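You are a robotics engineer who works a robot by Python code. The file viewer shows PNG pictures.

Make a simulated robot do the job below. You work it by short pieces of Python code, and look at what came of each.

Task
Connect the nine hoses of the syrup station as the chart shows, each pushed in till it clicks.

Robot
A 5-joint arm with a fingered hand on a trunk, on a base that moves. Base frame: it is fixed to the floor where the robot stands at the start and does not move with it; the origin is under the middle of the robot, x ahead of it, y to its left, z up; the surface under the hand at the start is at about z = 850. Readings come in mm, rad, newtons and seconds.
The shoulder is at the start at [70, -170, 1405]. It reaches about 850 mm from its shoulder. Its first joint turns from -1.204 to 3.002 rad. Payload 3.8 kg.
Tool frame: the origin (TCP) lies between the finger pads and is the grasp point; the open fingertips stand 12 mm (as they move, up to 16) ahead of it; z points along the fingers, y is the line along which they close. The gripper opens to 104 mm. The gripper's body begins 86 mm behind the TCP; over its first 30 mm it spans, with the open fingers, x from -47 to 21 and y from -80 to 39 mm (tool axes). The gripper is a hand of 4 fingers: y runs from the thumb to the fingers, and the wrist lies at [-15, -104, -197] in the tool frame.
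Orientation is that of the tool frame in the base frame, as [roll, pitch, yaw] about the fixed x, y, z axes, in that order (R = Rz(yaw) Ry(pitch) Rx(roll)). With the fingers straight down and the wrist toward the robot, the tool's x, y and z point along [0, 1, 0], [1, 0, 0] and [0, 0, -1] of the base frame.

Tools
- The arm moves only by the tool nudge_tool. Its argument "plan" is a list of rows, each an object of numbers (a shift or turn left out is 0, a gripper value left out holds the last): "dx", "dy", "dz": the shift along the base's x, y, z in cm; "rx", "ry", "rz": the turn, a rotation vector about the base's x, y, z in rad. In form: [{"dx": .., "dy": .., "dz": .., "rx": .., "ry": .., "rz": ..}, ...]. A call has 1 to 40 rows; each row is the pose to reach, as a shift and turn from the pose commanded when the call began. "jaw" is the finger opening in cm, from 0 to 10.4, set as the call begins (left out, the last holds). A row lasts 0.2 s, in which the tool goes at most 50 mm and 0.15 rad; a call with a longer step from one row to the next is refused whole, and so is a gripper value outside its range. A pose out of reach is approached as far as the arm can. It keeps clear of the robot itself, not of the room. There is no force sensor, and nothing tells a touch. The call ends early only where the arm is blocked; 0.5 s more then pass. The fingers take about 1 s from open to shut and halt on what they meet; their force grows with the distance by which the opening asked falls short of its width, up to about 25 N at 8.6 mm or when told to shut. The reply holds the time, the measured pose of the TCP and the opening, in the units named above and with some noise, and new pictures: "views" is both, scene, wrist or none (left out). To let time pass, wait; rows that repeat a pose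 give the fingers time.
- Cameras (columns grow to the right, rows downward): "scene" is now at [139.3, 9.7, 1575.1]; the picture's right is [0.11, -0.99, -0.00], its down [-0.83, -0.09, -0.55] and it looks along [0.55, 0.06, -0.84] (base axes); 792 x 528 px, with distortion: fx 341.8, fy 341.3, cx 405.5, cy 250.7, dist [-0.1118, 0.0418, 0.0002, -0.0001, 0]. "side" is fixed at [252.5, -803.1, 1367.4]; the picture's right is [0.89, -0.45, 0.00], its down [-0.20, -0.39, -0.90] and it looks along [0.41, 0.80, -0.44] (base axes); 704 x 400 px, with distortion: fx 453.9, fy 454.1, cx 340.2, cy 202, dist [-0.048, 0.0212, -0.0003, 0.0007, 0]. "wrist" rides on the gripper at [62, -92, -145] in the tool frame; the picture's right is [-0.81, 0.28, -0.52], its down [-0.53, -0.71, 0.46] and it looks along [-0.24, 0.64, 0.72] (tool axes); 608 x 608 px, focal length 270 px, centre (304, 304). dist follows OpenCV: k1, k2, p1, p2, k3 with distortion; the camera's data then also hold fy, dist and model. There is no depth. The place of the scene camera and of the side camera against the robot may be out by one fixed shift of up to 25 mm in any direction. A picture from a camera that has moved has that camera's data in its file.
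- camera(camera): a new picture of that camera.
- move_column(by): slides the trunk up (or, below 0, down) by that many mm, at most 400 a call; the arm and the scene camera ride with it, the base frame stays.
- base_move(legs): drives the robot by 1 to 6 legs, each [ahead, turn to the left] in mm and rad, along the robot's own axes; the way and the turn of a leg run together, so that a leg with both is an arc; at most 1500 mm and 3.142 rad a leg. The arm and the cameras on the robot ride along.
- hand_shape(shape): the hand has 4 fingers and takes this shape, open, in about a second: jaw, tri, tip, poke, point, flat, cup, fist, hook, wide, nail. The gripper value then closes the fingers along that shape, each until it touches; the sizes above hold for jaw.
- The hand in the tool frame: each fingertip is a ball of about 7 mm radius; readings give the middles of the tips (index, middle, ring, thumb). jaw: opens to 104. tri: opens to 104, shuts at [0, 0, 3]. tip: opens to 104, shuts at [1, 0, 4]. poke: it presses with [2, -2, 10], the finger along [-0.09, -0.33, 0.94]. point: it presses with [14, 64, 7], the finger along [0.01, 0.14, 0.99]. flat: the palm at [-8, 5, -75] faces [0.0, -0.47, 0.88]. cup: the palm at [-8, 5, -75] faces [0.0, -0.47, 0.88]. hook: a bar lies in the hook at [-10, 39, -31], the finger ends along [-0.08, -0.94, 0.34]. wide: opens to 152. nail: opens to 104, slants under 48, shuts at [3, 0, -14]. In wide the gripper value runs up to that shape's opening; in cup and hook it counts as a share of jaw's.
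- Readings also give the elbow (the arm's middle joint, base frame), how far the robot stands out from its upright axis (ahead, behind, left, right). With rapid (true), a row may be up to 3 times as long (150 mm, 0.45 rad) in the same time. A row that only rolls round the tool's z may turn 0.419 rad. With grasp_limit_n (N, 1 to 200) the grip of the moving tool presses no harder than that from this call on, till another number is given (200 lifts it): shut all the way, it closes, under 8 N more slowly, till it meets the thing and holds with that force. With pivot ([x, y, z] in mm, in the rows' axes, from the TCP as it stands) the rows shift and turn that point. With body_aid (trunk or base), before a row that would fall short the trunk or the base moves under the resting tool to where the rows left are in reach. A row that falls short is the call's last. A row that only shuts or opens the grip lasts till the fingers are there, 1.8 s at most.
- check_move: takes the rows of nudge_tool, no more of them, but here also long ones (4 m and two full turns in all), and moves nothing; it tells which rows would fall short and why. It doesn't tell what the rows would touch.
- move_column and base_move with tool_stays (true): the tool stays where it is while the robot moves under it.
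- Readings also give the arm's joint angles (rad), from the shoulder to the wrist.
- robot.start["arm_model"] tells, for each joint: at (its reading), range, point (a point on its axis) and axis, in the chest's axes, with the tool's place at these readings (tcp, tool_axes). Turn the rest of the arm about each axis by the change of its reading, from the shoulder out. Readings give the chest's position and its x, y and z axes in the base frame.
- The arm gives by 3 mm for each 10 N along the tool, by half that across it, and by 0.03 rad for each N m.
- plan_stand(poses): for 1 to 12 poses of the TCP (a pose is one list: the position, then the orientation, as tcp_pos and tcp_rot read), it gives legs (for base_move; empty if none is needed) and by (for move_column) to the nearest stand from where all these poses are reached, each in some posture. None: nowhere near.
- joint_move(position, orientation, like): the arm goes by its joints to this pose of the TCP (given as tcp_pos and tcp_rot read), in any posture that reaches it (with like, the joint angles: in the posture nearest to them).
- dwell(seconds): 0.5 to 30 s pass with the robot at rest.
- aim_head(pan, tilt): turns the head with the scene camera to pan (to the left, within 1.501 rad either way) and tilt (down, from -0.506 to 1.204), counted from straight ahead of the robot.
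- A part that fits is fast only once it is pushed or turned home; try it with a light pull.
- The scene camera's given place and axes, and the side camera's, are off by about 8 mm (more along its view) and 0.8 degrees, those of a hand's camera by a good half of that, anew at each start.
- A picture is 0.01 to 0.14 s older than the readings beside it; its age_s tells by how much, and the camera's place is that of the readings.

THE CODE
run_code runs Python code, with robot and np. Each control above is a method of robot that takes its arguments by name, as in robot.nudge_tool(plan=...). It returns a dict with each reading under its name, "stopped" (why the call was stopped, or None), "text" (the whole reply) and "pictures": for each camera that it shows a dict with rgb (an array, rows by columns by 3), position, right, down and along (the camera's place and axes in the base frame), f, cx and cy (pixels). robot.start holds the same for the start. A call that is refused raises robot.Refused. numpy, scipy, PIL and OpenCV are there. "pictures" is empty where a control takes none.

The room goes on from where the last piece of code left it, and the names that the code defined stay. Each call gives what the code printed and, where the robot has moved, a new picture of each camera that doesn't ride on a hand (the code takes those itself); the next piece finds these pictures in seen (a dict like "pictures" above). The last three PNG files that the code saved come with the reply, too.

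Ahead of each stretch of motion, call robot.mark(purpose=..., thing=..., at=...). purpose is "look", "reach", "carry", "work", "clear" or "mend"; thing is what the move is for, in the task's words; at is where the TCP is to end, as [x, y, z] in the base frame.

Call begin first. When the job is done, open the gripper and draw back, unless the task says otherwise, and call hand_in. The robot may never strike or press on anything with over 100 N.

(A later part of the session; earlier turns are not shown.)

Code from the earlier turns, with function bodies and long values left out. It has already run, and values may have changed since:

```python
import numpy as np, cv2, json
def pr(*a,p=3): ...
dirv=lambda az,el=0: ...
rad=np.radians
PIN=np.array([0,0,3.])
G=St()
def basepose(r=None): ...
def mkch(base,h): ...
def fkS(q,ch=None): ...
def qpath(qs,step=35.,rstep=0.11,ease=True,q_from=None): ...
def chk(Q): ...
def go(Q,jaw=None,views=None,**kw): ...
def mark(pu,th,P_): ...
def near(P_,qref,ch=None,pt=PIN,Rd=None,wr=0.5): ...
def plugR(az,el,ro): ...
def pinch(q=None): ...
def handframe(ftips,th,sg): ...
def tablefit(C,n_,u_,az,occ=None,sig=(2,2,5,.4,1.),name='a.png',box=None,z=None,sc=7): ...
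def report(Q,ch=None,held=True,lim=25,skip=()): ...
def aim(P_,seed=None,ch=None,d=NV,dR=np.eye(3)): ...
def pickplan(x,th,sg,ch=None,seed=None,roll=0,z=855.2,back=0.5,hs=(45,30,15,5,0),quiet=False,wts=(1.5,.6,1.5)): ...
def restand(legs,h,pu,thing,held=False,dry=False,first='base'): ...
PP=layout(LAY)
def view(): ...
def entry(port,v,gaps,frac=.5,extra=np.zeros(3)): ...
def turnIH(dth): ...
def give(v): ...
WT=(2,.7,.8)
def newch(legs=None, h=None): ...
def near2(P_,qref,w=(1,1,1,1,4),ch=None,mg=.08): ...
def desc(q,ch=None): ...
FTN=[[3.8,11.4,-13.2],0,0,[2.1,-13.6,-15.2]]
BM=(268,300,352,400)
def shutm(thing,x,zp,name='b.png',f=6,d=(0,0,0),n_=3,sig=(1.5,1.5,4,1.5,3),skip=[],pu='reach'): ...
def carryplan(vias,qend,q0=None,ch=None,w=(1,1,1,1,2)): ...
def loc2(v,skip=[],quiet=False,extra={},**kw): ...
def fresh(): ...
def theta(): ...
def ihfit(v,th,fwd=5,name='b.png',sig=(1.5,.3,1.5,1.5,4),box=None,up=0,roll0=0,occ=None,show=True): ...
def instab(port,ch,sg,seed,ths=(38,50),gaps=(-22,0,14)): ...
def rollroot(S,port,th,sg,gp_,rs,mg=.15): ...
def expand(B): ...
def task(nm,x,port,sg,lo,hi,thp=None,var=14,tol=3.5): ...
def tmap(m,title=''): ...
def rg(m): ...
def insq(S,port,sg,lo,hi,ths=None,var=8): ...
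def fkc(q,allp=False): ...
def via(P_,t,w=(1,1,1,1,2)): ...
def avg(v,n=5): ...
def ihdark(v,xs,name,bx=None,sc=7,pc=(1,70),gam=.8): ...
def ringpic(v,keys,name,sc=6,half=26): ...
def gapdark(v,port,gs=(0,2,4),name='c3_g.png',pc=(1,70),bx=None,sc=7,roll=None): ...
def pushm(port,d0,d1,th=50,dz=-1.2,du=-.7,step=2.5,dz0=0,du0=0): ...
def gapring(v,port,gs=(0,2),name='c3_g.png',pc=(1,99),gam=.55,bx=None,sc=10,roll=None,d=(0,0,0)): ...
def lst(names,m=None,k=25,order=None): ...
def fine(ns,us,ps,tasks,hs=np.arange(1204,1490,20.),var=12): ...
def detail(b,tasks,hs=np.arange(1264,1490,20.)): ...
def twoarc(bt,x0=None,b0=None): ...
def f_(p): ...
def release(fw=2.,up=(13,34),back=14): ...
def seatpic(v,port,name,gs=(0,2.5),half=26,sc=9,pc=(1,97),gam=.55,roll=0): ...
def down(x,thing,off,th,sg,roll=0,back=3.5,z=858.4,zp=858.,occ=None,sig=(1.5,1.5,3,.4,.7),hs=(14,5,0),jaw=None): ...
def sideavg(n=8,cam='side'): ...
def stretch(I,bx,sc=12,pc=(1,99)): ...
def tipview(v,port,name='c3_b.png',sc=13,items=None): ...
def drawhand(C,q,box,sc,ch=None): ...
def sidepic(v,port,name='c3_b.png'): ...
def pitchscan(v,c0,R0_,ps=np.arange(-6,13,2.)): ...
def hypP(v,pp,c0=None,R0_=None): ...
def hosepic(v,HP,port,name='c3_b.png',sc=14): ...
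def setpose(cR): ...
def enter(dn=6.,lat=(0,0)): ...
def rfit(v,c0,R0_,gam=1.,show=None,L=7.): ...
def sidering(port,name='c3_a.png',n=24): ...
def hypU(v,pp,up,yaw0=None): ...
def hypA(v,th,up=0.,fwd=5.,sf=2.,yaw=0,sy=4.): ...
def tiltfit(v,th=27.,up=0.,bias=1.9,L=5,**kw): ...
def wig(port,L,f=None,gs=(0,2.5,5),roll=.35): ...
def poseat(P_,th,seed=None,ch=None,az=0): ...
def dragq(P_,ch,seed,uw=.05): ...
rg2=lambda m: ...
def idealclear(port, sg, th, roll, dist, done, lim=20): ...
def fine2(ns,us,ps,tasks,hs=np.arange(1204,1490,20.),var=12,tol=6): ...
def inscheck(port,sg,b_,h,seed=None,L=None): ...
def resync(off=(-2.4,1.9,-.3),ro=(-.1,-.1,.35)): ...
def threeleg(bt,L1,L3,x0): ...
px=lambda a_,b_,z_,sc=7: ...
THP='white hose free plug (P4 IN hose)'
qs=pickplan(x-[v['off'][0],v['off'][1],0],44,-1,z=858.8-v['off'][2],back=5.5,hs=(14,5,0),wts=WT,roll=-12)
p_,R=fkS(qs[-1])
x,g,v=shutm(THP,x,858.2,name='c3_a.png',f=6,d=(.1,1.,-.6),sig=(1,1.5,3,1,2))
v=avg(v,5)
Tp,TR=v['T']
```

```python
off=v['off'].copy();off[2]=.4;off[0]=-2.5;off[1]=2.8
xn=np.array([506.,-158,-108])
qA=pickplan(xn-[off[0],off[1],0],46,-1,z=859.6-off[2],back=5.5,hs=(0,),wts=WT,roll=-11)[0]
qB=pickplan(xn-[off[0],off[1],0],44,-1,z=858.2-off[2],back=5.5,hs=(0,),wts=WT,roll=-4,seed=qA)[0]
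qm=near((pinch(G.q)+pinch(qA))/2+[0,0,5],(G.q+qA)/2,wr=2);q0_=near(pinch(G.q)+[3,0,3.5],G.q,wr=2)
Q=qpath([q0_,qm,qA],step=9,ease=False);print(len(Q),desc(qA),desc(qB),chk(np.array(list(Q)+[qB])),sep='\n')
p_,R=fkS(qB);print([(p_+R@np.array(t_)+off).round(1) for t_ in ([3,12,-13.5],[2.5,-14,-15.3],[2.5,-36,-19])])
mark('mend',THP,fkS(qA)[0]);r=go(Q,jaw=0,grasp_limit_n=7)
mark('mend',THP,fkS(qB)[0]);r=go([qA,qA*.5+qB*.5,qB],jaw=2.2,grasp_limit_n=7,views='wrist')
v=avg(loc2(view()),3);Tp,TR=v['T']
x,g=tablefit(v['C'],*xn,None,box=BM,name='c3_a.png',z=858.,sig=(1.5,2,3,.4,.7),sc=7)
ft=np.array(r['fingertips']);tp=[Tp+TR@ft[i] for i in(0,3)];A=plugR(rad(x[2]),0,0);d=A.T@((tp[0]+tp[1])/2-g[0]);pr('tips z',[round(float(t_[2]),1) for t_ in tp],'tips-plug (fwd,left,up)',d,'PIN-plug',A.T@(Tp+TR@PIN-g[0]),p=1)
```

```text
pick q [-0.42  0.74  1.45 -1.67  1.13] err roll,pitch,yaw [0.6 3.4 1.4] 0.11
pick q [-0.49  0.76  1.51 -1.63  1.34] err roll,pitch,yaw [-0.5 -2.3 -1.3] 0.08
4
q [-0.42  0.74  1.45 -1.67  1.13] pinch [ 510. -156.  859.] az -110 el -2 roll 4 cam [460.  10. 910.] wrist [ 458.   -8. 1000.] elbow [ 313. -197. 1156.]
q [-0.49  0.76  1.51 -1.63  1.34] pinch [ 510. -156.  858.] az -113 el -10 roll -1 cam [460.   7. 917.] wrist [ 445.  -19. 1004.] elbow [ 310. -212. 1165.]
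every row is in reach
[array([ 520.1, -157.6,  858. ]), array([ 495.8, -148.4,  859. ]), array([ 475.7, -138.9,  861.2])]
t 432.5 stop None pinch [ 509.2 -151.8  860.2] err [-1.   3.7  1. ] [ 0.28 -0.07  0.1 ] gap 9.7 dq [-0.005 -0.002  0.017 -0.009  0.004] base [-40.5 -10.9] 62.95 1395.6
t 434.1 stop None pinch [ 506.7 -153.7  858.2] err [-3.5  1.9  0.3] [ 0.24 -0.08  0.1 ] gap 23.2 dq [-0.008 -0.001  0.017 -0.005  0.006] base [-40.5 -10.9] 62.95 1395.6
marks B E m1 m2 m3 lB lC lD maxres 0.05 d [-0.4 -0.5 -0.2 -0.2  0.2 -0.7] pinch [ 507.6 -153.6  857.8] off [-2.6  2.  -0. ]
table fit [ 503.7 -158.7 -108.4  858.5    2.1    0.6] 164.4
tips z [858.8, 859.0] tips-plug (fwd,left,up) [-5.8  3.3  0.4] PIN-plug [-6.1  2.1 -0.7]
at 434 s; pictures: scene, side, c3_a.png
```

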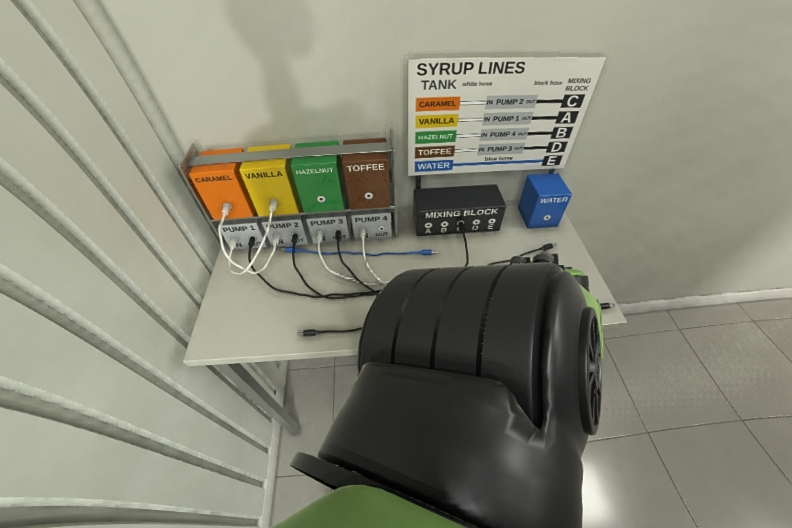

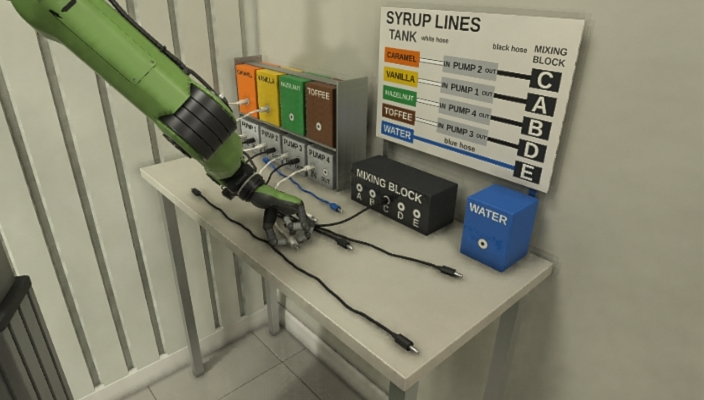

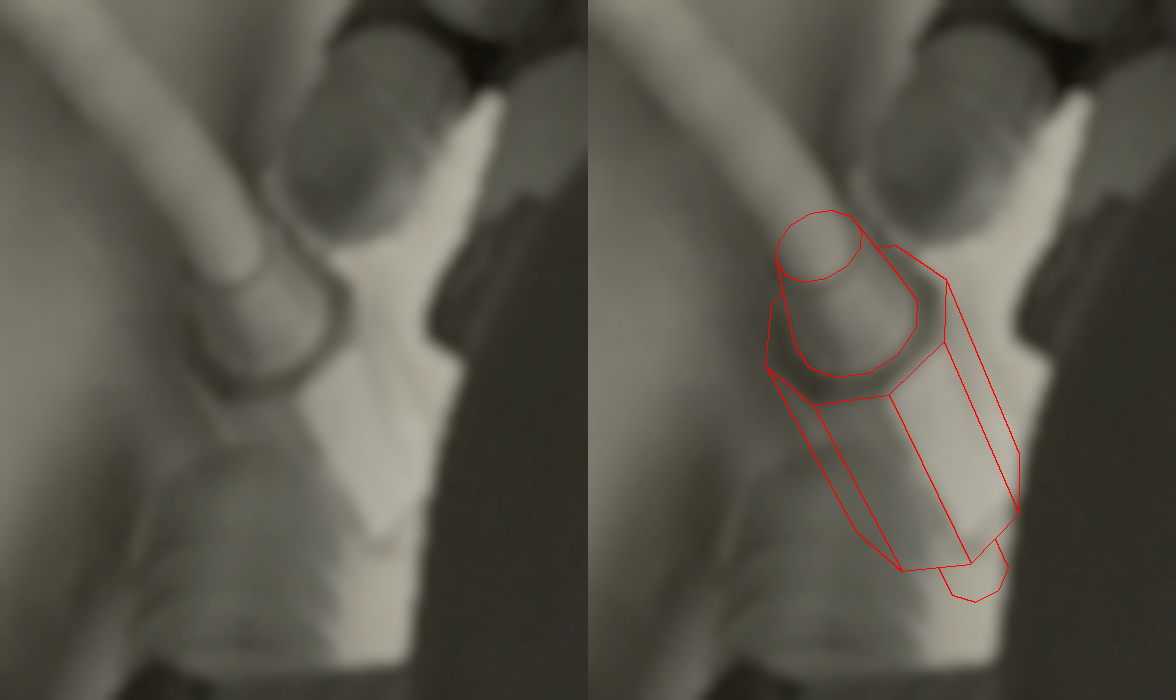

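```python
x,g,v=shutm(THP,x,858.2,name=None,f=6,d=(-1.7,.5,-.2),sig=(1,1.5,3,1,2))
v=avg(v,4);Tp,TR=v['T'];x_=ihfit(v,42,fwd=5.5,name='c3_a.png',sig=(2,.8,2,2.5,3),up=0)
pr('world c',Tp+TR@G.c,'axis',np.degrees(np.arctan2((TR@G.ax)[1],(TR@G.ax)[0])),np.degrees(np.arcsin((TR@G.ax)[2])),p=1)
```

```text
t 435.1 stop None pinch [ 507.2 -152.2  857.6] err [-1.3  2.9 -0.1] [ 0.32 -0.07  0.14] gap 12.3 dq [-0.008 -0.001  0.016 -0.004  0.008] base [-40.5 -10.9] 62.95 1395.6
rej D 36.2 [-240.87  895.36   -0.88]
rings ['B', 'E'] maxres 0.03 d [-1.  -0.8 -0.   0.6 -0.2 -1.7] pinch [ 506.8 -152.6  857.9] off [-1.8  2.5  0.2]
tips [array([ 519.6, -157. ,  858.3]), array([ 493.2, -147.9,  859.6])] [[2.9, 12.3, -14.4], [-8.4, -4.7, -50.0], [-24.9, -6.6, -58.8], [1.7, -15.6, -15.9]]
table fit [ 503.8 -158.  -110.4  857.6   -0.7    0.3] 116.0
plug centre vs tips (fwd,left,up) [ 6.1 -0.6 -1.3] yaw -1.2 theta 42.0 tip dist 28.0
ih fit [ 0.4 -0.4 -0.8 -1.1 -0.9  0.4] 116
plug centre vs tips (fwd,left,up) [ 6.  -0.5 -1.3] yaw -1.1 theta 42.8 tip dist 28.0
world c [ 504.  -157.9  857.5] axis -110.25990865943936 -1.520231075419022
at 435 s; pictures: scene, side, c3_a.png
```

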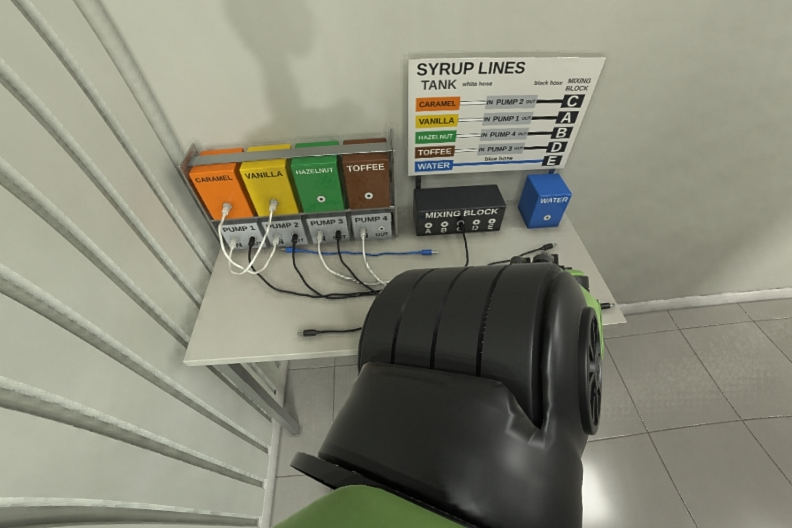

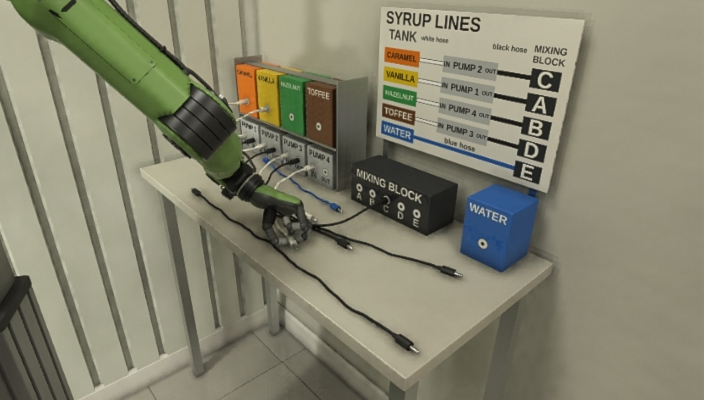

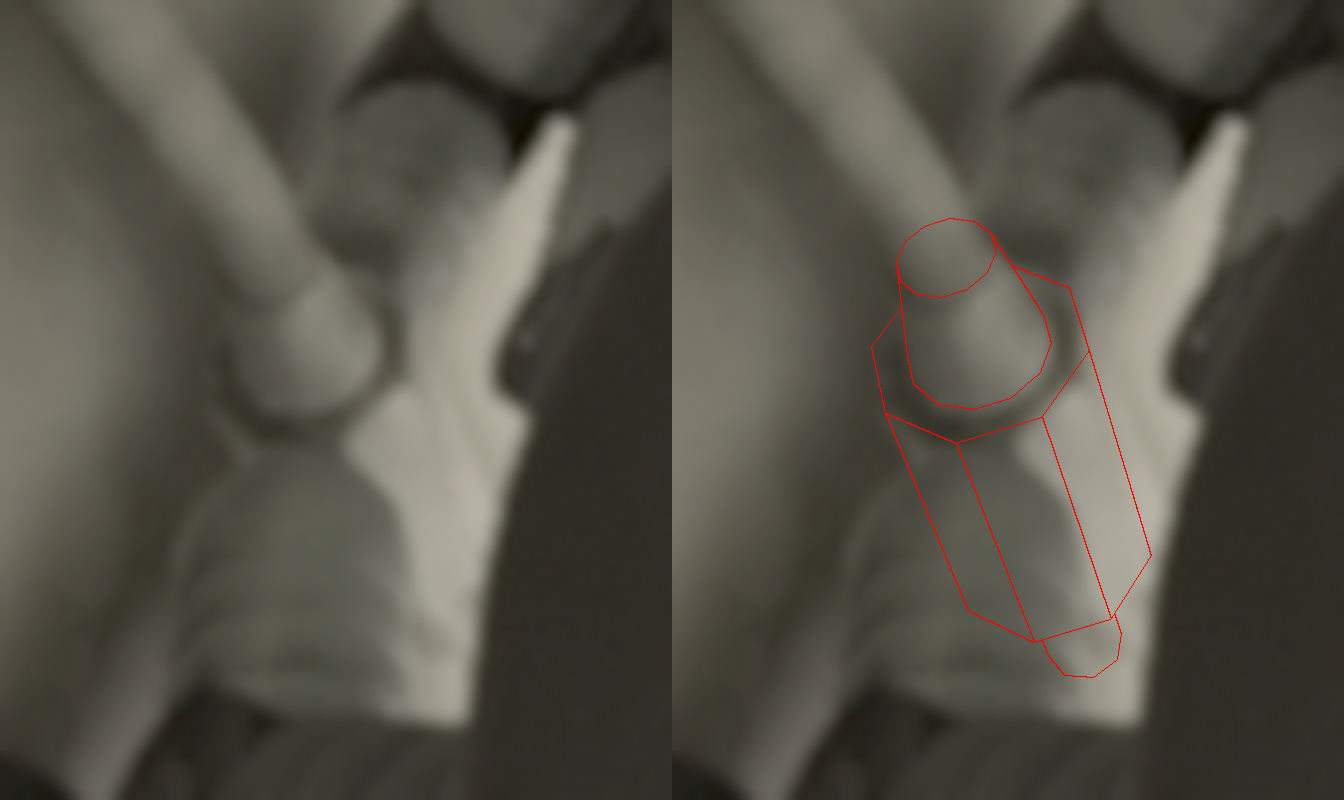

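```python
G.ref=(v,G.c.copy(),G.Rp.copy());vtab=v
turnIH(-4);OFFp=np.array([-2.5,2.3,0.])
qe,ro,e=aim(PP['haz']-[13,0,0]-OFFp,np.array([-.23,1.05,1.25,.2,.45]));print(ro,e,desc(qe))
qp,ro,e=aim(PP['haz']-[45,6,0]-OFFp,qe);print(ro,e,desc(qp))
P0=pinch(G.q);ql=near(P0+[2,4,28],G.q,wr=2)
vi=carryplan([[545,-90,945],[605,40,1000]],qp,q0=ql)
Q=qpath([ql]+vi+[qp,qe],step=36);report(Q,lim=25);print(len(Q),chk(Q))
for q in Q[::3]: print(desc(q))
```

```text
-34.18072819258234 1.0964552665804926e-05 q [-0.14  0.97  1.13  0.39  0.41] pinch [ 704.  171. 1016.] az 0 el 0 roll -34 cam [ 571.   49. 1015.] wrist [ 606.   -2. 1084.] elbow [ 392. -151. 1201.]
-21.5774408919336 1.096455266580421e-05 q [-0.33  1.1   1.42  0.07  0.44] pinch [ 672.  165. 1016.] az 0 el 0 roll -21 cam [ 539.   46. 1042.] wrist [ 574.   12. 1120.] elbow [ 401. -182. 1240.]
q [-0.63  1.    1.87 -1.6   1.11] pinch [546. -90. 944.] az -80 el 6 roll 1 cam [ 424.   31. 1000.] wrist [ 427.    7. 1089.] elbow [ 358. -231. 1230.]
q [-0.64  1.26  1.93 -1.1   0.76] pinch [606.  41. 998.] az -36 el 6 roll 4 cam [ 436.   46. 1059.] wrist [ 458.   33. 1147.] elbow [ 412. -207. 1294.]
clear rack/ntip:10@25 table/itip:12@0 table/ttip:12@0 table/tip2:12@0 table/plug:12@0 table/idip:17@0 table/ntip:20@0 table/imid:25@0 | margin 0.28
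26 every row is in reach
q [-0.5   0.78  1.56 -1.68  1.35] pinch [ 508. -155.  869.] az -110 el 3 roll -2 cam [458.   9. 924.] wrist [ 441.  -15. 1011.] elbow [ 312. -215. 1169.]
q [-0.59  0.9   1.77 -1.68  1.26] pinch [ 527. -122.  917.] az -96 el 4 roll -1 cam [439.  25. 972.] wrist [ 430.   -2. 1059.] elbow [ 336. -229. 1204.]
q [-0.63  1.02  1.88 -1.58  1.09] pinch [551. -84. 949.] az -78 el 6 roll 1 cam [ 425.   32. 1004.] wrist [ 429.    8. 1093.] elbow [ 362. -230. 1234.]
q [-0.64  1.15  1.91 -1.4   0.93] pinch [590. -32. 980.] az -59 el 7 roll 2 cam [ 434.   41. 1034.] wrist [ 446.   22. 1123.] elbow [ 391. -219. 1266.]
q [-0.64  1.25  1.93 -1.18  0.8 ] pinch [608.  25. 999.] az -41 el 7 roll 3 cam [ 438.   46. 1056.] wrist [ 457.   32. 1145.] elbow [ 410. -208. 1292.]
q [-0.62  1.25  1.9  -0.86  0.67] pinch [601.  80. 991.] az -24 el 1 roll 2 cam [ 437.   46. 1060.] wrist [ 466.   33. 1146.] elbow [ 412. -206. 1291.]
q [-0.52  1.2   1.73 -0.45  0.55] pinch [623. 130. 994.] az -10 el -1 roll -5 cam [ 475.   47. 1055.] wrist [ 508.   29. 1138.] elbow [ 408. -201. 1275.]
q [-0.37  1.12  1.48 -0.03  0.46] pinch [ 664.  160. 1011.] az -1 el 0 roll -18 cam [ 528.   47. 1045.] wrist [ 561.   16. 1125.] elbow [ 403. -187. 1247.]
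q [-0.17  0.99  1.18  0.34  0.42] pinch [ 700.  171. 1017.] az 0 el 0 roll -32 cam [ 568.   48. 1021.] wrist [ 602.   -0. 1091.] elbow [ 394. -157. 1207.]
at 435 s; pictures: scene, side
```

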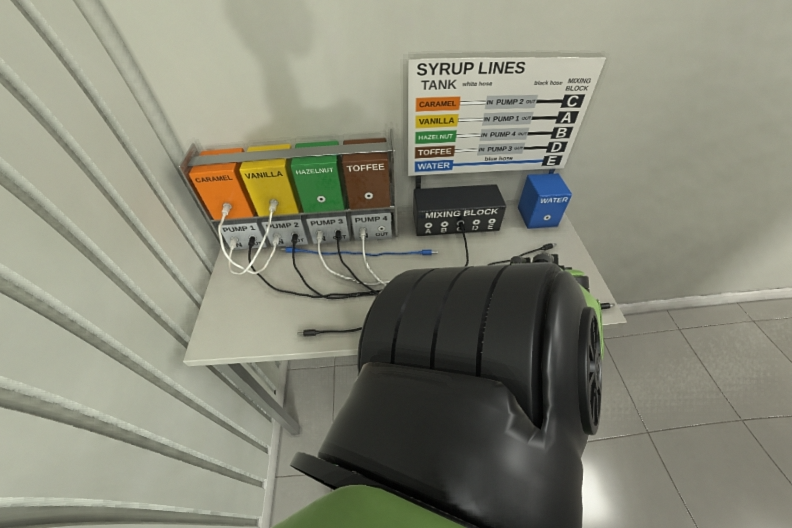

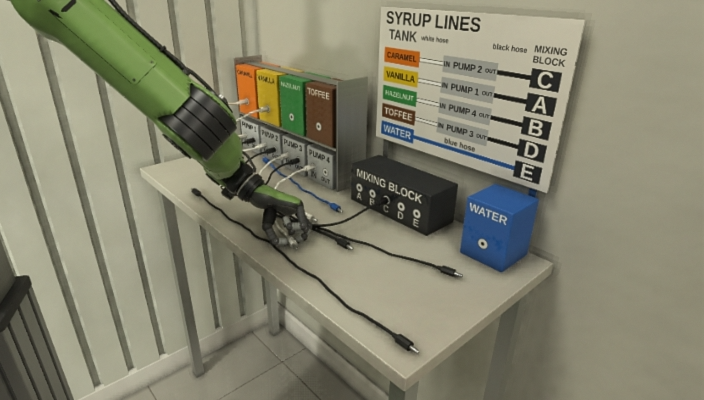

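```python
def rolltab(port,hs,ths=(30,35,40,45,50),dists=(46,34,26,18,8),seed=None,b_=None):
    b_=basepose()[0] if b_ is None else np.array([b_[0],b_[1],rad(b_[2])]);sv=(G.c,G.Rp,G.tip,G.ax)
    for h in hs:
        ch=mkch(b_,h);s=''
        for th_ in ths:
            m_,F=handframe(FTN,rad(th_),G.sg);G.tip=m_;G.ax=F[:,0];q=seed;s+=' | th%d:'%th_
            for d_ in dists:
                q,ro,e=aim(PP[port]-[d_,0,0]-OFFp,q,ch);s+=' %3.0f%s'%(ro,'!' if e>.2 or q[2]<.42 else '')
        print(h,s)
    G.c,G.Rp,G.tip,G.ax=sv
rolltab('haz',(1330,1350,1370,1395),seed=qp)
```

```text
1330  | th30: -32 -40 -46 -54 -62! | th35: -25 -31 -35 -39 -46 | th40: -20 -24 -27 -31 -35 | th45: -15 -19 -21 -24 -28 | th50: -11 -14 -16 -18 -21
1350  | th30: -39 -47 -60 -60! -60! | th35: -30 -35 -40 -45 -59! | th40: -24 -28 -31 -34 -40 | th45: -18 -22 -24 -27 -31 | th50: -13 -16 -18 -20 -23
1370  | th30: -46 -59! -59! -58! -58! | th35: -34 -41 -46 -57! -57! | th40: -27 -31 -35 -39 -46 | th45: -21 -24 -27 -30 -34 | th50: -15 -18 -20 -22 -26
1395  | th30: -57! -56! -56! -56! -55! | th35: -41 -55 -55! -54! -54! | th40: -31 -36 -41 -49 -52! | th45: -24 -27 -30 -34 -40 | th50: -17 -20 -22 -25 -29
at 435 s; pictures: none, as the robot has not moved
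```

```python
for hd in (66,69,72):
    print('haz',hd);rolltab('haz',(1365,1395),seed=qp,b_=[-40.5,-10.9,hd])
for hd in (63,66,69):
    print('tof',hd);rolltab('tof',(1420,1450,1480),seed=np.array([-.54,1.23,1.24,.15,.46]),b_=[-40.5,-10.9,hd])
G.sg=1
for hd in (60,63,66):
    print('4out',hd);rolltab('4out',(1380,1410),ths=(24,27,31),seed=np.array([.41,.68,.61,-1.29,2.59]),b_=[-40.5,-10.9,hd])
G.sg=-1
```

```text
haz 66
1365  | th30: -26 -34 -40 -52! -52! | th35: -19 -25 -28 -33 -40 | th40: -14 -18 -21 -24 -29 | th45: -10 -13 -15 -18 -21 | th50:  -6  -8 -10 -12 -15
1395  | th30: -37 -51! -50! -50! -50! | th35: -27 -33 -38 -49! -49! | th40: -20 -24 -27 -31 -38 | th45: -14 -17 -20 -22 -26 | th50:  -9 -11 -13 -15 -18
haz 69
1365  | th30:  -6 -16 -21 -27 -37 | th35:   1!   8  11  13  16 | th40:   4!  11  13  15  17 | th45:   3  -1  -4  -7 -10 | th50:   5   2  -0  -3  -5
1395  | th30: -21 -28 -35 -45! -44! | th35: -15 -19 -23 -28 -36 | th40: -10 -13 -16 -19 -24 | th45:  -5  -8 -10 -13 -16 | th50:  -1  -3  -5  -7 -10
haz 72
1365  | th30:  -2!  -1!  -1!  -6 -17 | th35:   2!   2!   2!   2!   9 | th40:   7!   6!   5!   5!  10 | th45:  11!  10!   9!   9!  13 | th50:  14!  13!  13!  12!  17
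1395  | th30:  -6 -13 -18 -23 -36 | th35:  -1  -7 -11 -14 -20 | th40:   2  -2  -5  -8 -12 | th45:   5   1  -1  -3  -6 | th50:   8   5   3   1  -1
tof 63
1420  | th30: -17 -33! -34! -34! -35! | th35:  -6 -15 -23 -33! -33! | th40:   1  -5 -10 -15 -28 | th45:   6   1  -2  -6 -12 | th50:  10   7   4   1  -3
1450  | th30: -33! -34! -34! -34! -34! | th35: -23 -32! -32! -32! -32! | th40: -11 -18 -30 -31! -31! | th45:  -3  -8 -12 -17 -29! | th50:   4   0  -3  -6 -12
1480  | th30: -33! -32! -32! -32! -31! | th35: -31! -31! -31! -30! -30! | th40: -30 -29! -29! -28! -28! | th45: -11 -19 -27! -26! -26! | th50:  -2  -7 -11 -18 -23!
tof 66
1420  | th30:   9!  19  20!  20!  20! | th35:  13!  20  22!  22!  22! | th40:  18!  23  25!  25!  25! | th45:  22!  27  27!  27!  27! | th50:  21  17  14  12   8
1450  | th30: -19 -28! -28! -28! -28! | th35:  -6 -14 -27! -27! -27! | th40:   1  -4  -8 -14 -25! | th45:   7   3  -0  -4  -9 | th50:  12   9   7   4   0
1480  | th30: -28! -27! -27! -27! -27! | th35: -26! -26! -26! -26! -25! | th40:  -9 -18 -24! -24! -23! | th45:  -0  -5  -9 -17 -21! | th50:   7   3   0  -3 -10
tof 69
1420  | th30:  10!  11!  11!  -1 -20! | th35:  15!  15!  15!  18  22! | th40:  22!  20!  19!  19!  25! | th45:  26!  24!  24!  23!  28! | th50:  30!  29!  28!  31  31!
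1450  | th30:  -0 -10 -22! -22! -22! | th35:   7   1  -4 -11 -21! | th40:  12   7   4  -0  -7 | th45:  16  12   9   7   2 | th50:  20  17  15  12   9
1480  | th30: -23! -22! -22! -22! -22! | th35:  -7 -18 -21! -21! -21! | th40:   1  -4  -8 -19 -19! | th45:   8   4   1  -2  -9 | th50:  14  11   9   6   2
4out 60
1380  | th24:   8   9  10  11  12 | th27:   9  10  11  12  13 | th31:  11  12  13  13  14
1410  | th24:  10  11  13  14!  19! | th27:  11  12  13  15  17! | th31:  13  14  15  16  18
4out 63
1380  | th24:   4   5   6   8  10 | th27:   5   6   7   8  10 | th31:   7   8   9  10  11
1410  | th24:   7   8  10  12!  16! | th27:   8   9  10  12  14! | th31:  10  11  12  13  15
4out 66
1380  | th24:   1   2   3   5   7 | th27:   2   3   4   5   7 | th31:   4   5   6   6   8
1410  | th24:   4   5   7!   9!  14! | th27:   5   6   7   9!  12! | th31:   7   8   9  10  12!
at 435 s; pictures: none, as the robot has not moved
```

```python
bT=[basepose()[0][0],basepose()[0][1],rad(71.5)];chT=mkch(bT,basepose()[1])
qe,ro,e=aim(PP['haz']-[13,0,0]-OFFp,qp,chT);print(ro,e,desc(qe,chT))
qp2,ro,e=aim(PP['haz']-[60,22,8]-OFFp,qe,chT,d=dirv(rad(-8)));print(ro,e,desc(qp2,chT));print('before turn',desc(qp2))
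vi=carryplan([[545,-95,940]],qp2,q0=ql)
Q=qpath([ql]+vi+[qp2],step=36);report(Q,lim=25);print(len(Q),chk(Q))
for q in Q[::3]: print(desc(q))
restand([[0,rad(71.5)-basepose()[0][2]]],None,'carry','x',held=True,dry=qp2)
```

```text
-1.1307493944028029 1.096455264359976e-05 q [-0.65  1.43  1.38 -0.08  0.73] pinch [ 704.  172. 1015.] az 0 el 0 roll -1 cam [ 571.   69. 1082.] wrist [ 606.   64. 1167.] elbow [ 460. -110. 1341.]
8.420616655572726 6.824588904424205 q [-0.88  1.63  1.64 -0.52  1.  ] pinch [ 659.  158. 1002.] az -9 el 2 roll 8 cam [ 509.   91. 1078.] wrist [ 541.   95. 1165.] elbow [ 474.  -74. 1385.]
before turn q [-0.88  1.63  1.64 -0.52  1.  ] pinch [ 676.   52. 1002.] az -17 el 2 roll 8 cam [ 518.    8. 1078.] wrist [ 550.    7. 1165.] elbow [ 459. -150. 1385.]
q [-0.74  1.06  1.89 -1.49  1.23] pinch [545. -95. 939.] az -77 el 2 roll 0 cam [ 417.   16. 1001.] wrist [ 420.  -14. 1088.] elbow [ 365. -240. 1253.]
clear table/tip2:11@0 table/plug:11@0 table/itip:12@0 table/ttip:12@0 table/idip:17@0 table/ntip:20@0 table/imid:24@0 | margin 0.27
18 every row is in reach
q [-0.5   0.77  1.56 -1.68  1.35] pinch [ 508. -155.  869.] az -110 el 3 roll -2 cam [458.  10. 924.] wrist [ 441.  -15. 1011.] elbow [ 312. -214. 1168.]
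q [-0.62  0.91  1.77 -1.65  1.31] pinch [ 528. -128.  915.] az -96 el 2 roll -2 cam [438.  19. 972.] wrist [ 427.  -10. 1058.] elbow [ 337. -234. 1210.]
q [-0.74  1.06  1.89 -1.49  1.23] pinch [545. -95. 939.] az -77 el 2 roll 0 cam [ 417.   16. 1001.] wrist [ 420.  -14. 1088.] elbow [ 365. -240. 1253.]
q [-0.8   1.24  1.89 -1.26  1.15] pinch [587. -55. 961.] az -59 el 3 roll 1 cam [ 431.   12. 1024.] wrist [ 445.  -13. 1111.] elbow [ 401. -224. 1297.]
q [-0.85  1.41  1.86 -1.01  1.08] pinch [615.  -6. 978.] az -41 el 3 roll 4 cam [ 449.   13. 1045.] wrist [ 472.   -4. 1132.] elbow [ 430. -197. 1337.]
q [-0.88  1.58  1.73 -0.67  1.01] pinch [653.  42. 993.] az -22 el 2 roll 7 cam [ 491.   11. 1068.] wrist [ 522.    7. 1154.] elbow [ 454. -162. 1374.]
restand clear {'rack': (40, 'ntip')} end [-40.55 -10.94] 71.5
at 435 s; pictures: scene, side
```

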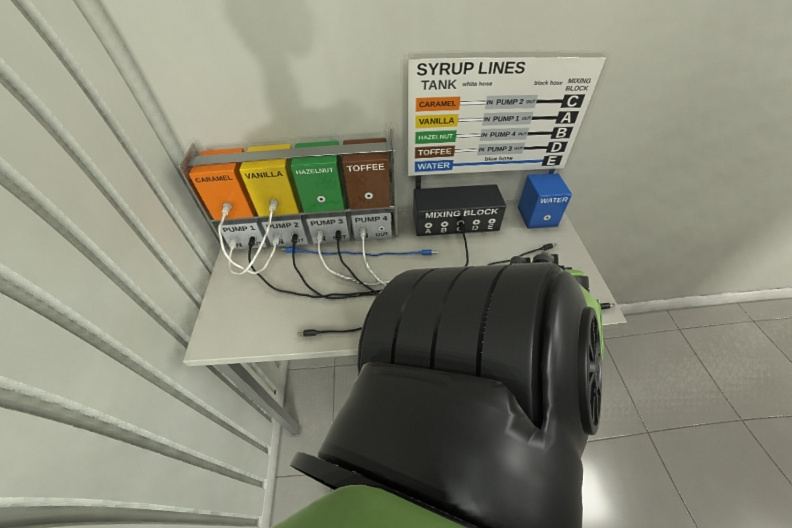

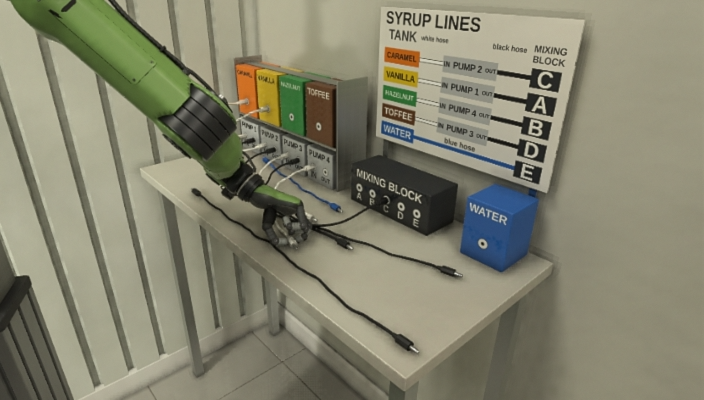

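```python
bT=[basepose()[0][0],basepose()[0][1],rad(69.8)];chT=mkch(bT,basepose()[1])
qe,ro,e=aim(PP['haz']-[13,0,0]-OFFp,qp,chT);print(ro,e,desc(qe,chT))
qp2=near2(np.array([630,115,1000.]),qe*.7+ql*.3,ch=chT,w=(1,1,1,1,2));print(desc(qp2,chT));print('before turn',desc(qp2))
vi=carryplan([[545,-95,940]],qp2,q0=ql)
Q=qpath([ql]+vi+[qp2],step=36);report(Q,lim=25);print(len(Q),chk(Q))
THP='white hose plug to HAZELNUT'
mark('carry',THP,fkS(qp2)[0]);r=go(Q,jaw=0,grasp_limit_n=12)
restand([[0,rad(69.8)-basepose()[0][2]]],None,'carry',THP,held=True);newch(legs=True)
v=avg(fresh(),1);x_=ihfit(v,38,fwd=6,name='c3_a.png',sig=(1.5,.5,1.5,2,5),up=-.8)
```

```text
-8.029763471279516 1.0964552643599756e-05 q [-0.52  1.32  1.35 -0.01  0.63] pinch [ 704.  172. 1016.] az 0 el 0 roll -8 cam [ 571.   62. 1069.] wrist [ 606.   46. 1153.] elbow [ 445. -133. 1307.]
q [-0.7   1.36  1.82 -0.92  0.83] pinch [631. 116. 998.] az -25 el 6 roll 4 cam [ 463.   89. 1058.] wrist [ 486.   81. 1147.] elbow [ 446. -140. 1322.]
before turn q [-0.7   1.36  1.82 -0.92  0.83] pinch [642.  35. 998.] az -32 el 6 roll 4 cam [ 471.   29. 1058.] wrist [ 493.   18. 1147.] elbow [ 427. -197. 1322.]
q [-0.66  1.01  1.87 -1.56  1.16] pinch [545. -95. 940.] az -80 el 4 roll 0 cam [424.  25. 997.] wrist [ 426.   -2. 1085.] elbow [ 358. -235. 1235.]
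clear table/ttip:11@0 table/tip2:11@0 table/plug:11@0 table/itip:12@0 table/idip:16@0 table/ntip:19@0 table/imid:24@0 | margin 0.28
16 every row is in reach
t 438.7 stop None pinch [639.2  37.2 997.4] err [-2.4  2.2 -1. ] [0.02 0.32 0.22] gap 10.1 dq [-0.006  0.002  0.011 -0.004  0.005] base [-40.5 -10.9] 62.95 1395.6
restand clear {} end [-40.55 -10.94] 69.8
t 440.4 stop None pinch [628.6 117.5 997.9] err [-12.4  83.8  -0.5] [0.06 0.36 6.85] gap 10.1 dq [ 0.003 -0.006  0.011 -0.006 -0.005] base [-40.5 -10.9] 62.95 1395.6
stand [-39.1  -9.3] 69.71 1395.6 raw [ -39.1   -9.3 1395.2]
marks 4out p1b p2a p2b p2m p4o maxres 0.05 d [ 0.7 -0.8  0.4 -0.1 -0.4 -1.1] pinch [629.3 118.6 997.2] off [-3.5  2.1 -1.1]
ih fit [-0.1 -0.2  0.9 -1.9  9.2  0.2] 89
plug centre vs tips (fwd,left,up) [ 6.2 -0.5  0.2] yaw -0.8 theta 28.7 tip dist 25.3
at 440 s; pictures: scene, side, c3_a.png
```

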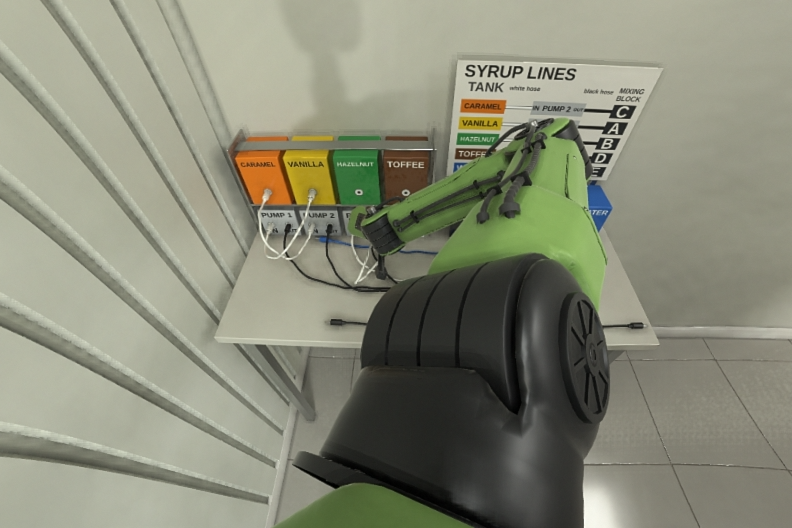

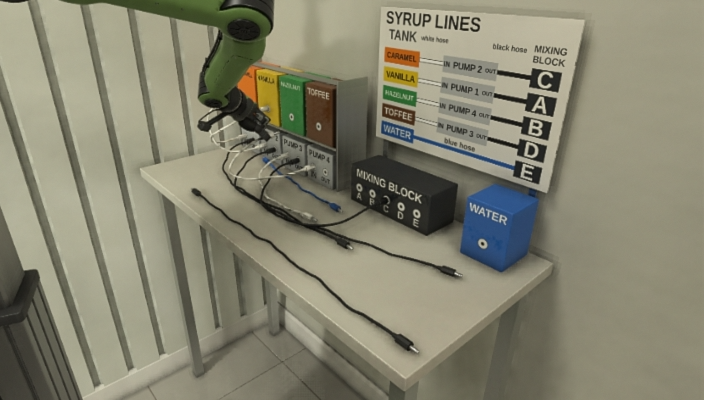

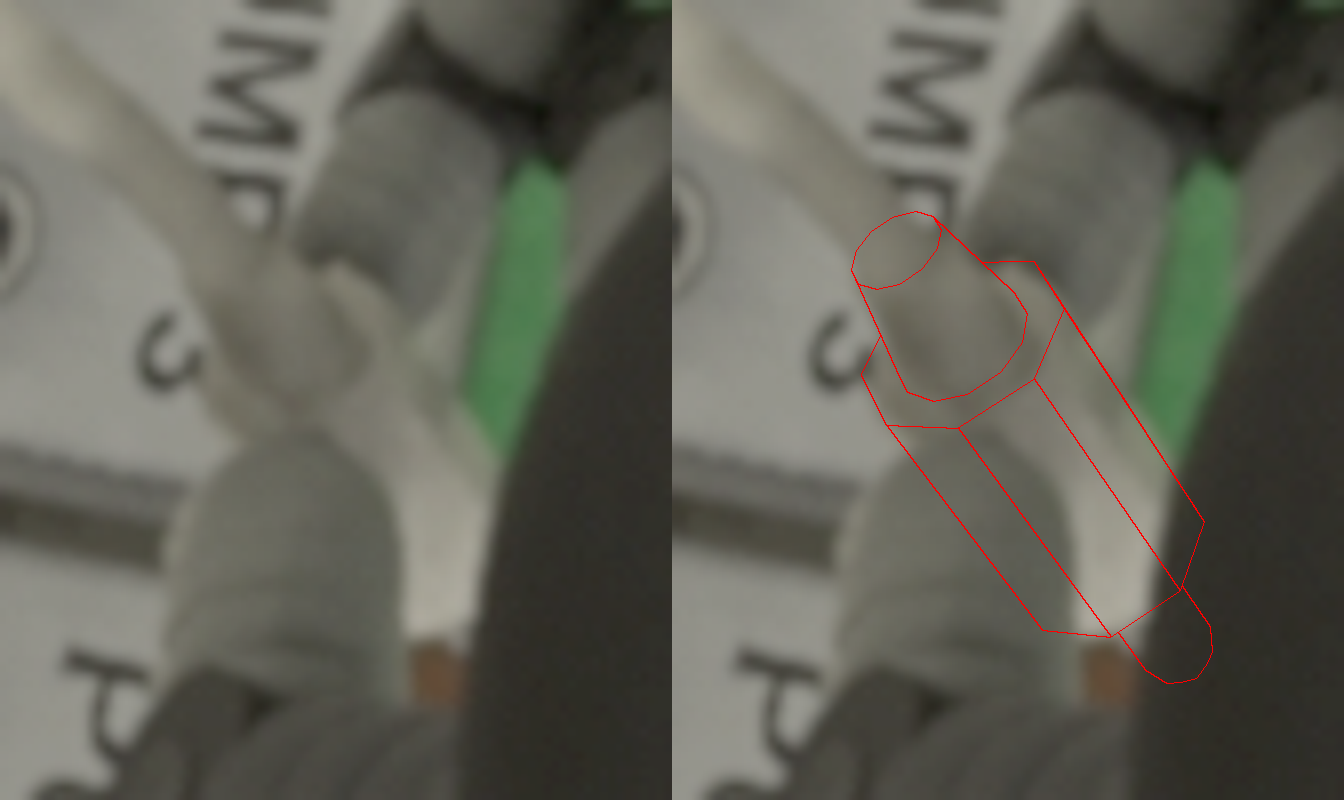

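```python
off=np.array([-3.,2.1,-.7]);dd=np.array([np.cos(rad(4)),0,np.sin(rad(4))])
qe,ro,e=aim(PP['haz']-[13,0,0]-off,qe,d=dd);print(ro,e,desc(qe))
qm,ro,e=aim(PP['haz']-[42,12,2]-off,qe,d=dd*[1,1,1]+[0,-.1,0]);print(ro,e,desc(qm))
Q=qpath([qm,qe],step=30);report(Q,lim=25);print(len(Q),chk(Q))
mark('carry',THP,fkS(qe)[0]);r=go(Q,views='wrist')
v=avg(loc2(view()),3);x_=ihfit(v,30,fwd=6,name='c3_a.png',sig=(1.5,.4,1.2,2,4),up=-.3);Tp,TR=v['T'];pr('tip-port',Tp+TR@G.tip-PP['haz'],'axis',np.degrees((TR@G.ax)[1:]),p=1)
```

```text
-16.273484256343032 1.0917007319852919e-05 q [-0.46  1.26  1.21  0.25  0.67] pinch [ 705.  171. 1014.] az 0 el 4 roll -16 cam [ 584.   47. 1063.] wrist [ 627.   23. 1141.] elbow [ 440. -133. 1289.]
0.9319351139094835 0.4987452942016107 q [-0.78  1.57  1.5  -0.18  0.98] pinch [ 676.  163. 1011.] az -5 el 3 roll 0 cam [ 543.   74. 1096.] wrist [ 586.   69. 1177.] elbow [ 469. -101. 1374.]
clear rack/ntip:9@9 rack/rpip:22@10 rack/rdip:23@10 | margin 0.37
11 every row is in reach
t 443.0 stop None pinch [ 701.5  171.1 1012.2] err [-3.6 -0.3 -1.5] [-0.05  0.29  0.  ] gap 10.0 dq [-0.002 -0.006  0.011 -0.008 -0.006] base [-39.1  -9.3] 69.71 1395.6
marks p2b p3a p3b p3m maxres 0.09 d [ 1.   0.2  0.6 -0.2 -0.4 -0.1] pinch [ 701.7  172.4 1012.7] off [-3.3  1.1 -0.9]
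ih fit [ 0.6 -0.1  0.3 -0.8  5.5  0.1] 70
plug centre vs tips (fwd,left,up) [ 7.  -0.5  0.3] yaw 0.2 theta 24.5 tip dist 26.0
tip-port [-12.9  -0.5   2. ] axis [0.3 8.2]
at 445 s; pictures: scene, side, c3_a.png
```

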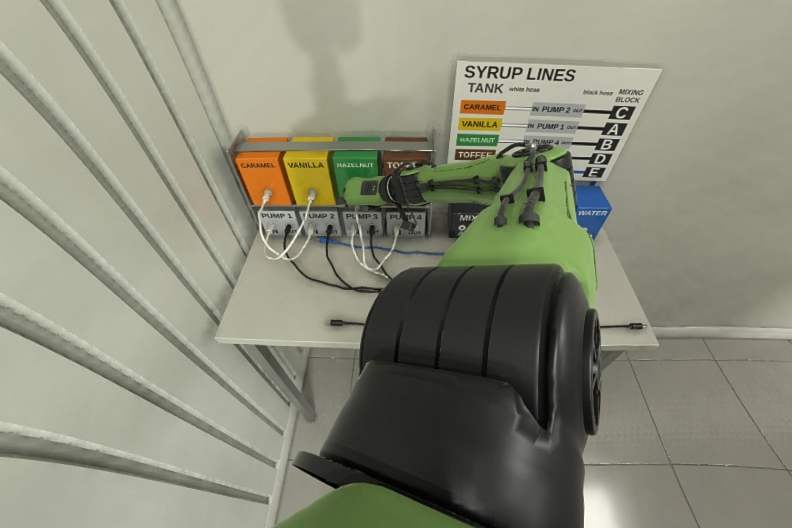

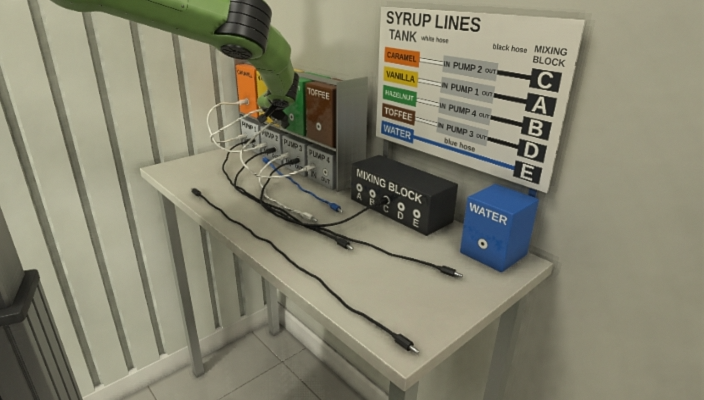

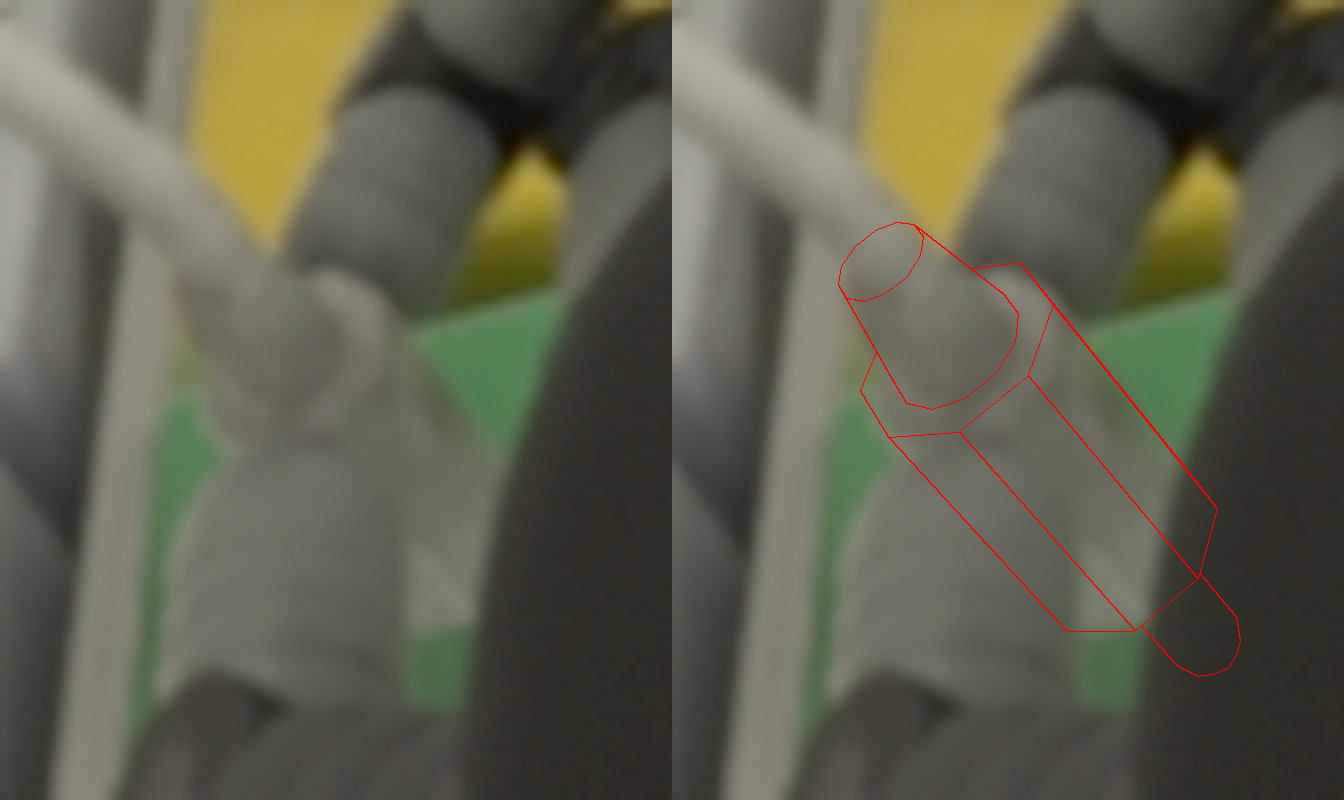

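```python
v=avg(fresh(),2)
def chromaview(v):
    I=v['avg'];ch_=(I[...,1]-I[...,2])/(I.mean(2)+10);w_=ch_[320:392,285:345];lo,hi=np.percentile(w_,(10,97));c=np.clip((ch_-lo)/(hi-lo),0,1)
    L=I.mean(2);w_=L[320:392,285:345];lo,hi=np.percentile(w_,(5,99));L=np.clip((L-lo)/(hi-lo),0,1)
    v2=dict(v);v2['p']=dict(v['p']);im=np.stack([L,L*.5+.5*(1-c),1-c],2)*200;v2['p']['rgb']=im.astype(np.uint8);v2['avg']=im;v2['C']=dict(v['C']);v2['C']['rgb']=v2['p']['rgb'];return v2
Tp,TR=v['T']
for vv,nm in ((v,'c3_a.png'),(chromaview(v),'c3_b.png')):
    for th0 in (22,27):
        x_=ihfit(vv,th0,fwd=6.5,name=nm,sig=(1.5,.3,1.2,2,4),up=0,box=(280,315,345,395));pr('tip-port',Tp+TR@G.tip-PP['haz'],'axis',np.degrees((TR@G.ax)[1:]),p=1)
```

```text
marks p2b p3a p3b p3m maxres 0.12 d [ 1.1  0.2  0.4 -0.4 -0.4 -0.2] pinch [ 701.9  172.4 1012.3] off [-3.1  1.1 -1.2]
ih fit [ 0.4 -0.  -0.2 -1.2 -1.6  0.1] 74
plug centre vs tips (fwd,left,up) [ 7.3 -0.4  0.1] yaw -0.1 theta 23.5 tip dist 26.0
tip-port [-12.5  -0.7   2.1] axis [-0.3  9. ]
ih fit [ 0.4  0.  -0.2 -1.3  2.9  0.1] 74
plug centre vs tips (fwd,left,up) [ 7.2 -0.4  0.1] yaw -0.2 theta 24.0 tip dist 26.0
tip-port [-12.5  -0.7   1.8] axis [-0.3  8.5]
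ih fit [-5.2 -0.  -0.3 -2.  -0.5  0.1] 127
plug centre vs tips (fwd,left,up) [ 1.6 -0.4 -0. ] yaw -0.9 theta 22.4 tip dist 26.0
tip-port [-18.1  -1.2   1.5] axis [-1.3  9.9]
ih fit [-5.6  0.1 -0.4 -1.7  3.7  0.1] 126
plug centre vs tips (fwd,left,up) [ 1.2 -0.3 -0.1] yaw -0.6 theta 23.2 tip dist 26.0
tip-port [-18.5  -0.8   1.1] axis [-0.8  9.3]
at 446 s; pictures: c3_a.png, c3_b.png
```

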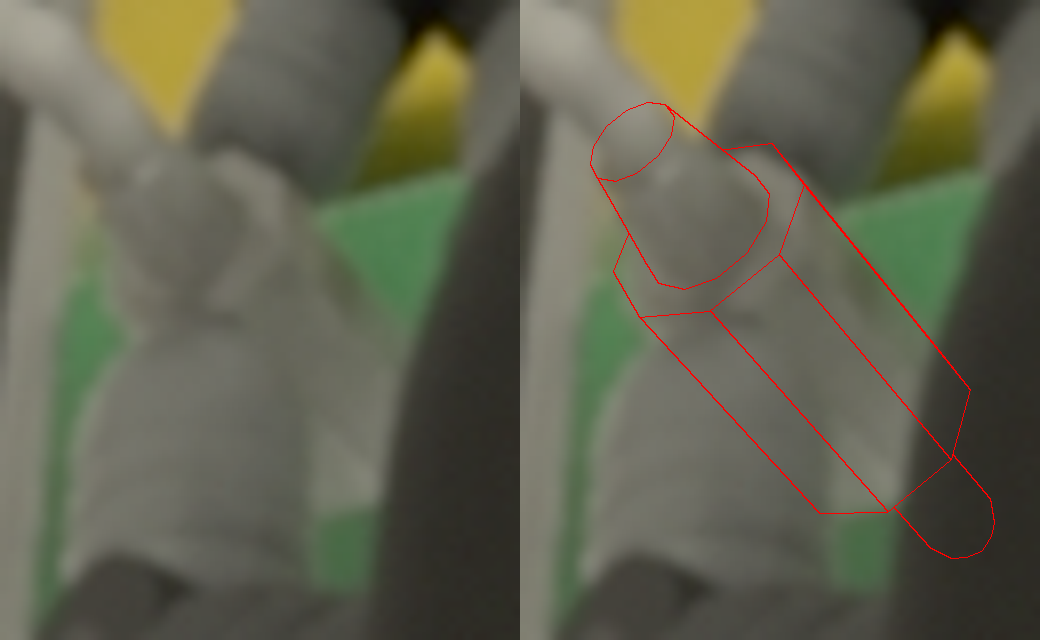

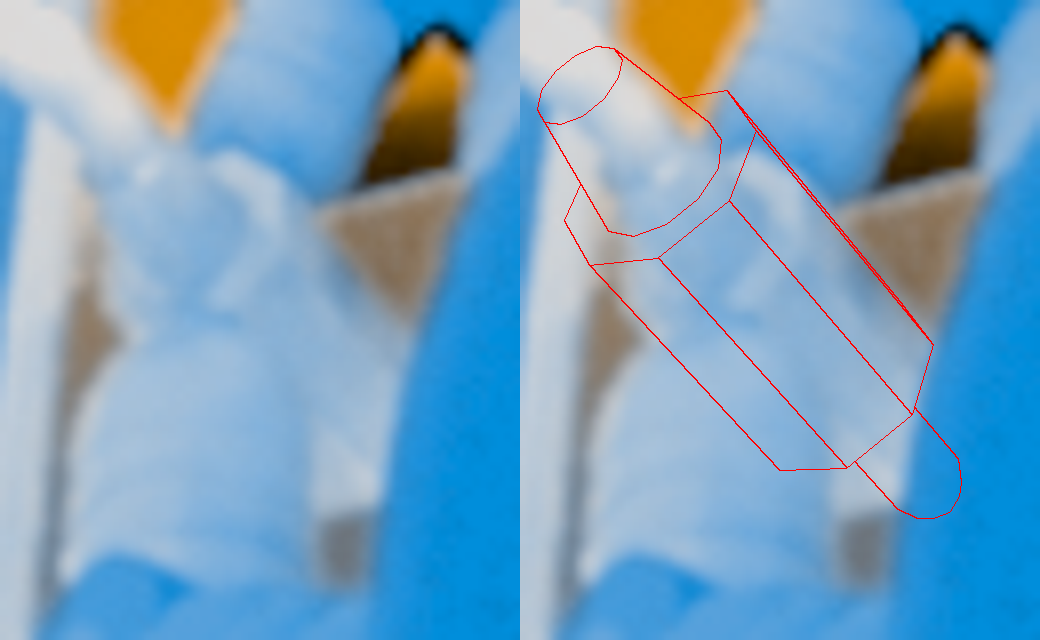

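```python
x_=ihfit(v,23,fwd=6.5,show=False,sig=(1.5,.3,1.2,2,4),up=0)
Q=entry('haz',v,[8,5,2.5,.5,-1.2,-3],frac=.4);report(Q,lim=15);print(chk(Q));print(desc(Q[0]));print(desc(Q[-1]))
THING='white hose plug into HAZELNUT'
mark('work',THING,fkS(Q[-1])[0]);r=go(Q,views='wrist')
v=avg(loc2(view()),1);print(give(v)[0].round(1).tolist());sv=(G.c.copy(),G.Rp.copy());Tp,TR=v['T'];pr('kept tip-port',Tp+TR@G.tip-PP['haz'],p=1)
x_=ihfit(v,23,fwd=6.5,name='c3_a.png',sig=(1.5,.3,1.2,2,4),up=0,box=(280,315,345,395));pr('tip-port',Tp+TR@G.tip-PP['haz'],'axis',np.degrees((TR@G.ax)[1:]),p=1)
```

```text
ih fit [ 0.4 -0.  -0.2 -1.4 -1.   0.1] 74
plug centre vs tips (fwd,left,up) [ 7.2 -0.4  0.1] yaw -0.3 theta 24.0 tip dist 26.0
AIM ERR 0.7890508840849327
AIM ERR 1.4412416600052351
AIM ERR 2.133574284337811
clear rack/ntip:-6@5 rack/rpip:5@5 rack/rdip:6@5 | margin 0.76
every row is in reach
q [-0.34  1.16  1.04  0.5   0.67] pinch [ 709.  172. 1014.] az 0 el 5 roll -26 cam [ 594.   37. 1048.] wrist [ 642.    1. 1117.] elbow [ 429. -127. 1257.]
q [-0.16  1.03  0.79  0.76  0.6 ] pinch [ 720.  172. 1014.] az -1 el 5 roll -38 cam [ 604.   34. 1020.] wrist [ 652.  -16. 1081.] elbow [ 418. -102. 1220.]
Traceback (most recent call last):
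  File "code369", line 4, in <module>
    mark('work',THING,fkS(Q[-1])[0]);r=go(Q,views='wrist')
                                       ~~^^^^^^^^^^^^^^^^^
  File "code15", line 58, in go
    r=robot.nudge_tool(plan=rows(Q[i:i+40]),**k);G.r=r;G.q=Q[i:i+40][-1].copy();G.log.append({a_:b_ for a_,b_ in r.items() if a_!='pictures'})
Refused: row 1 steps farther than a row can; nothing moved
at 446 s; pictures: scene, side
```

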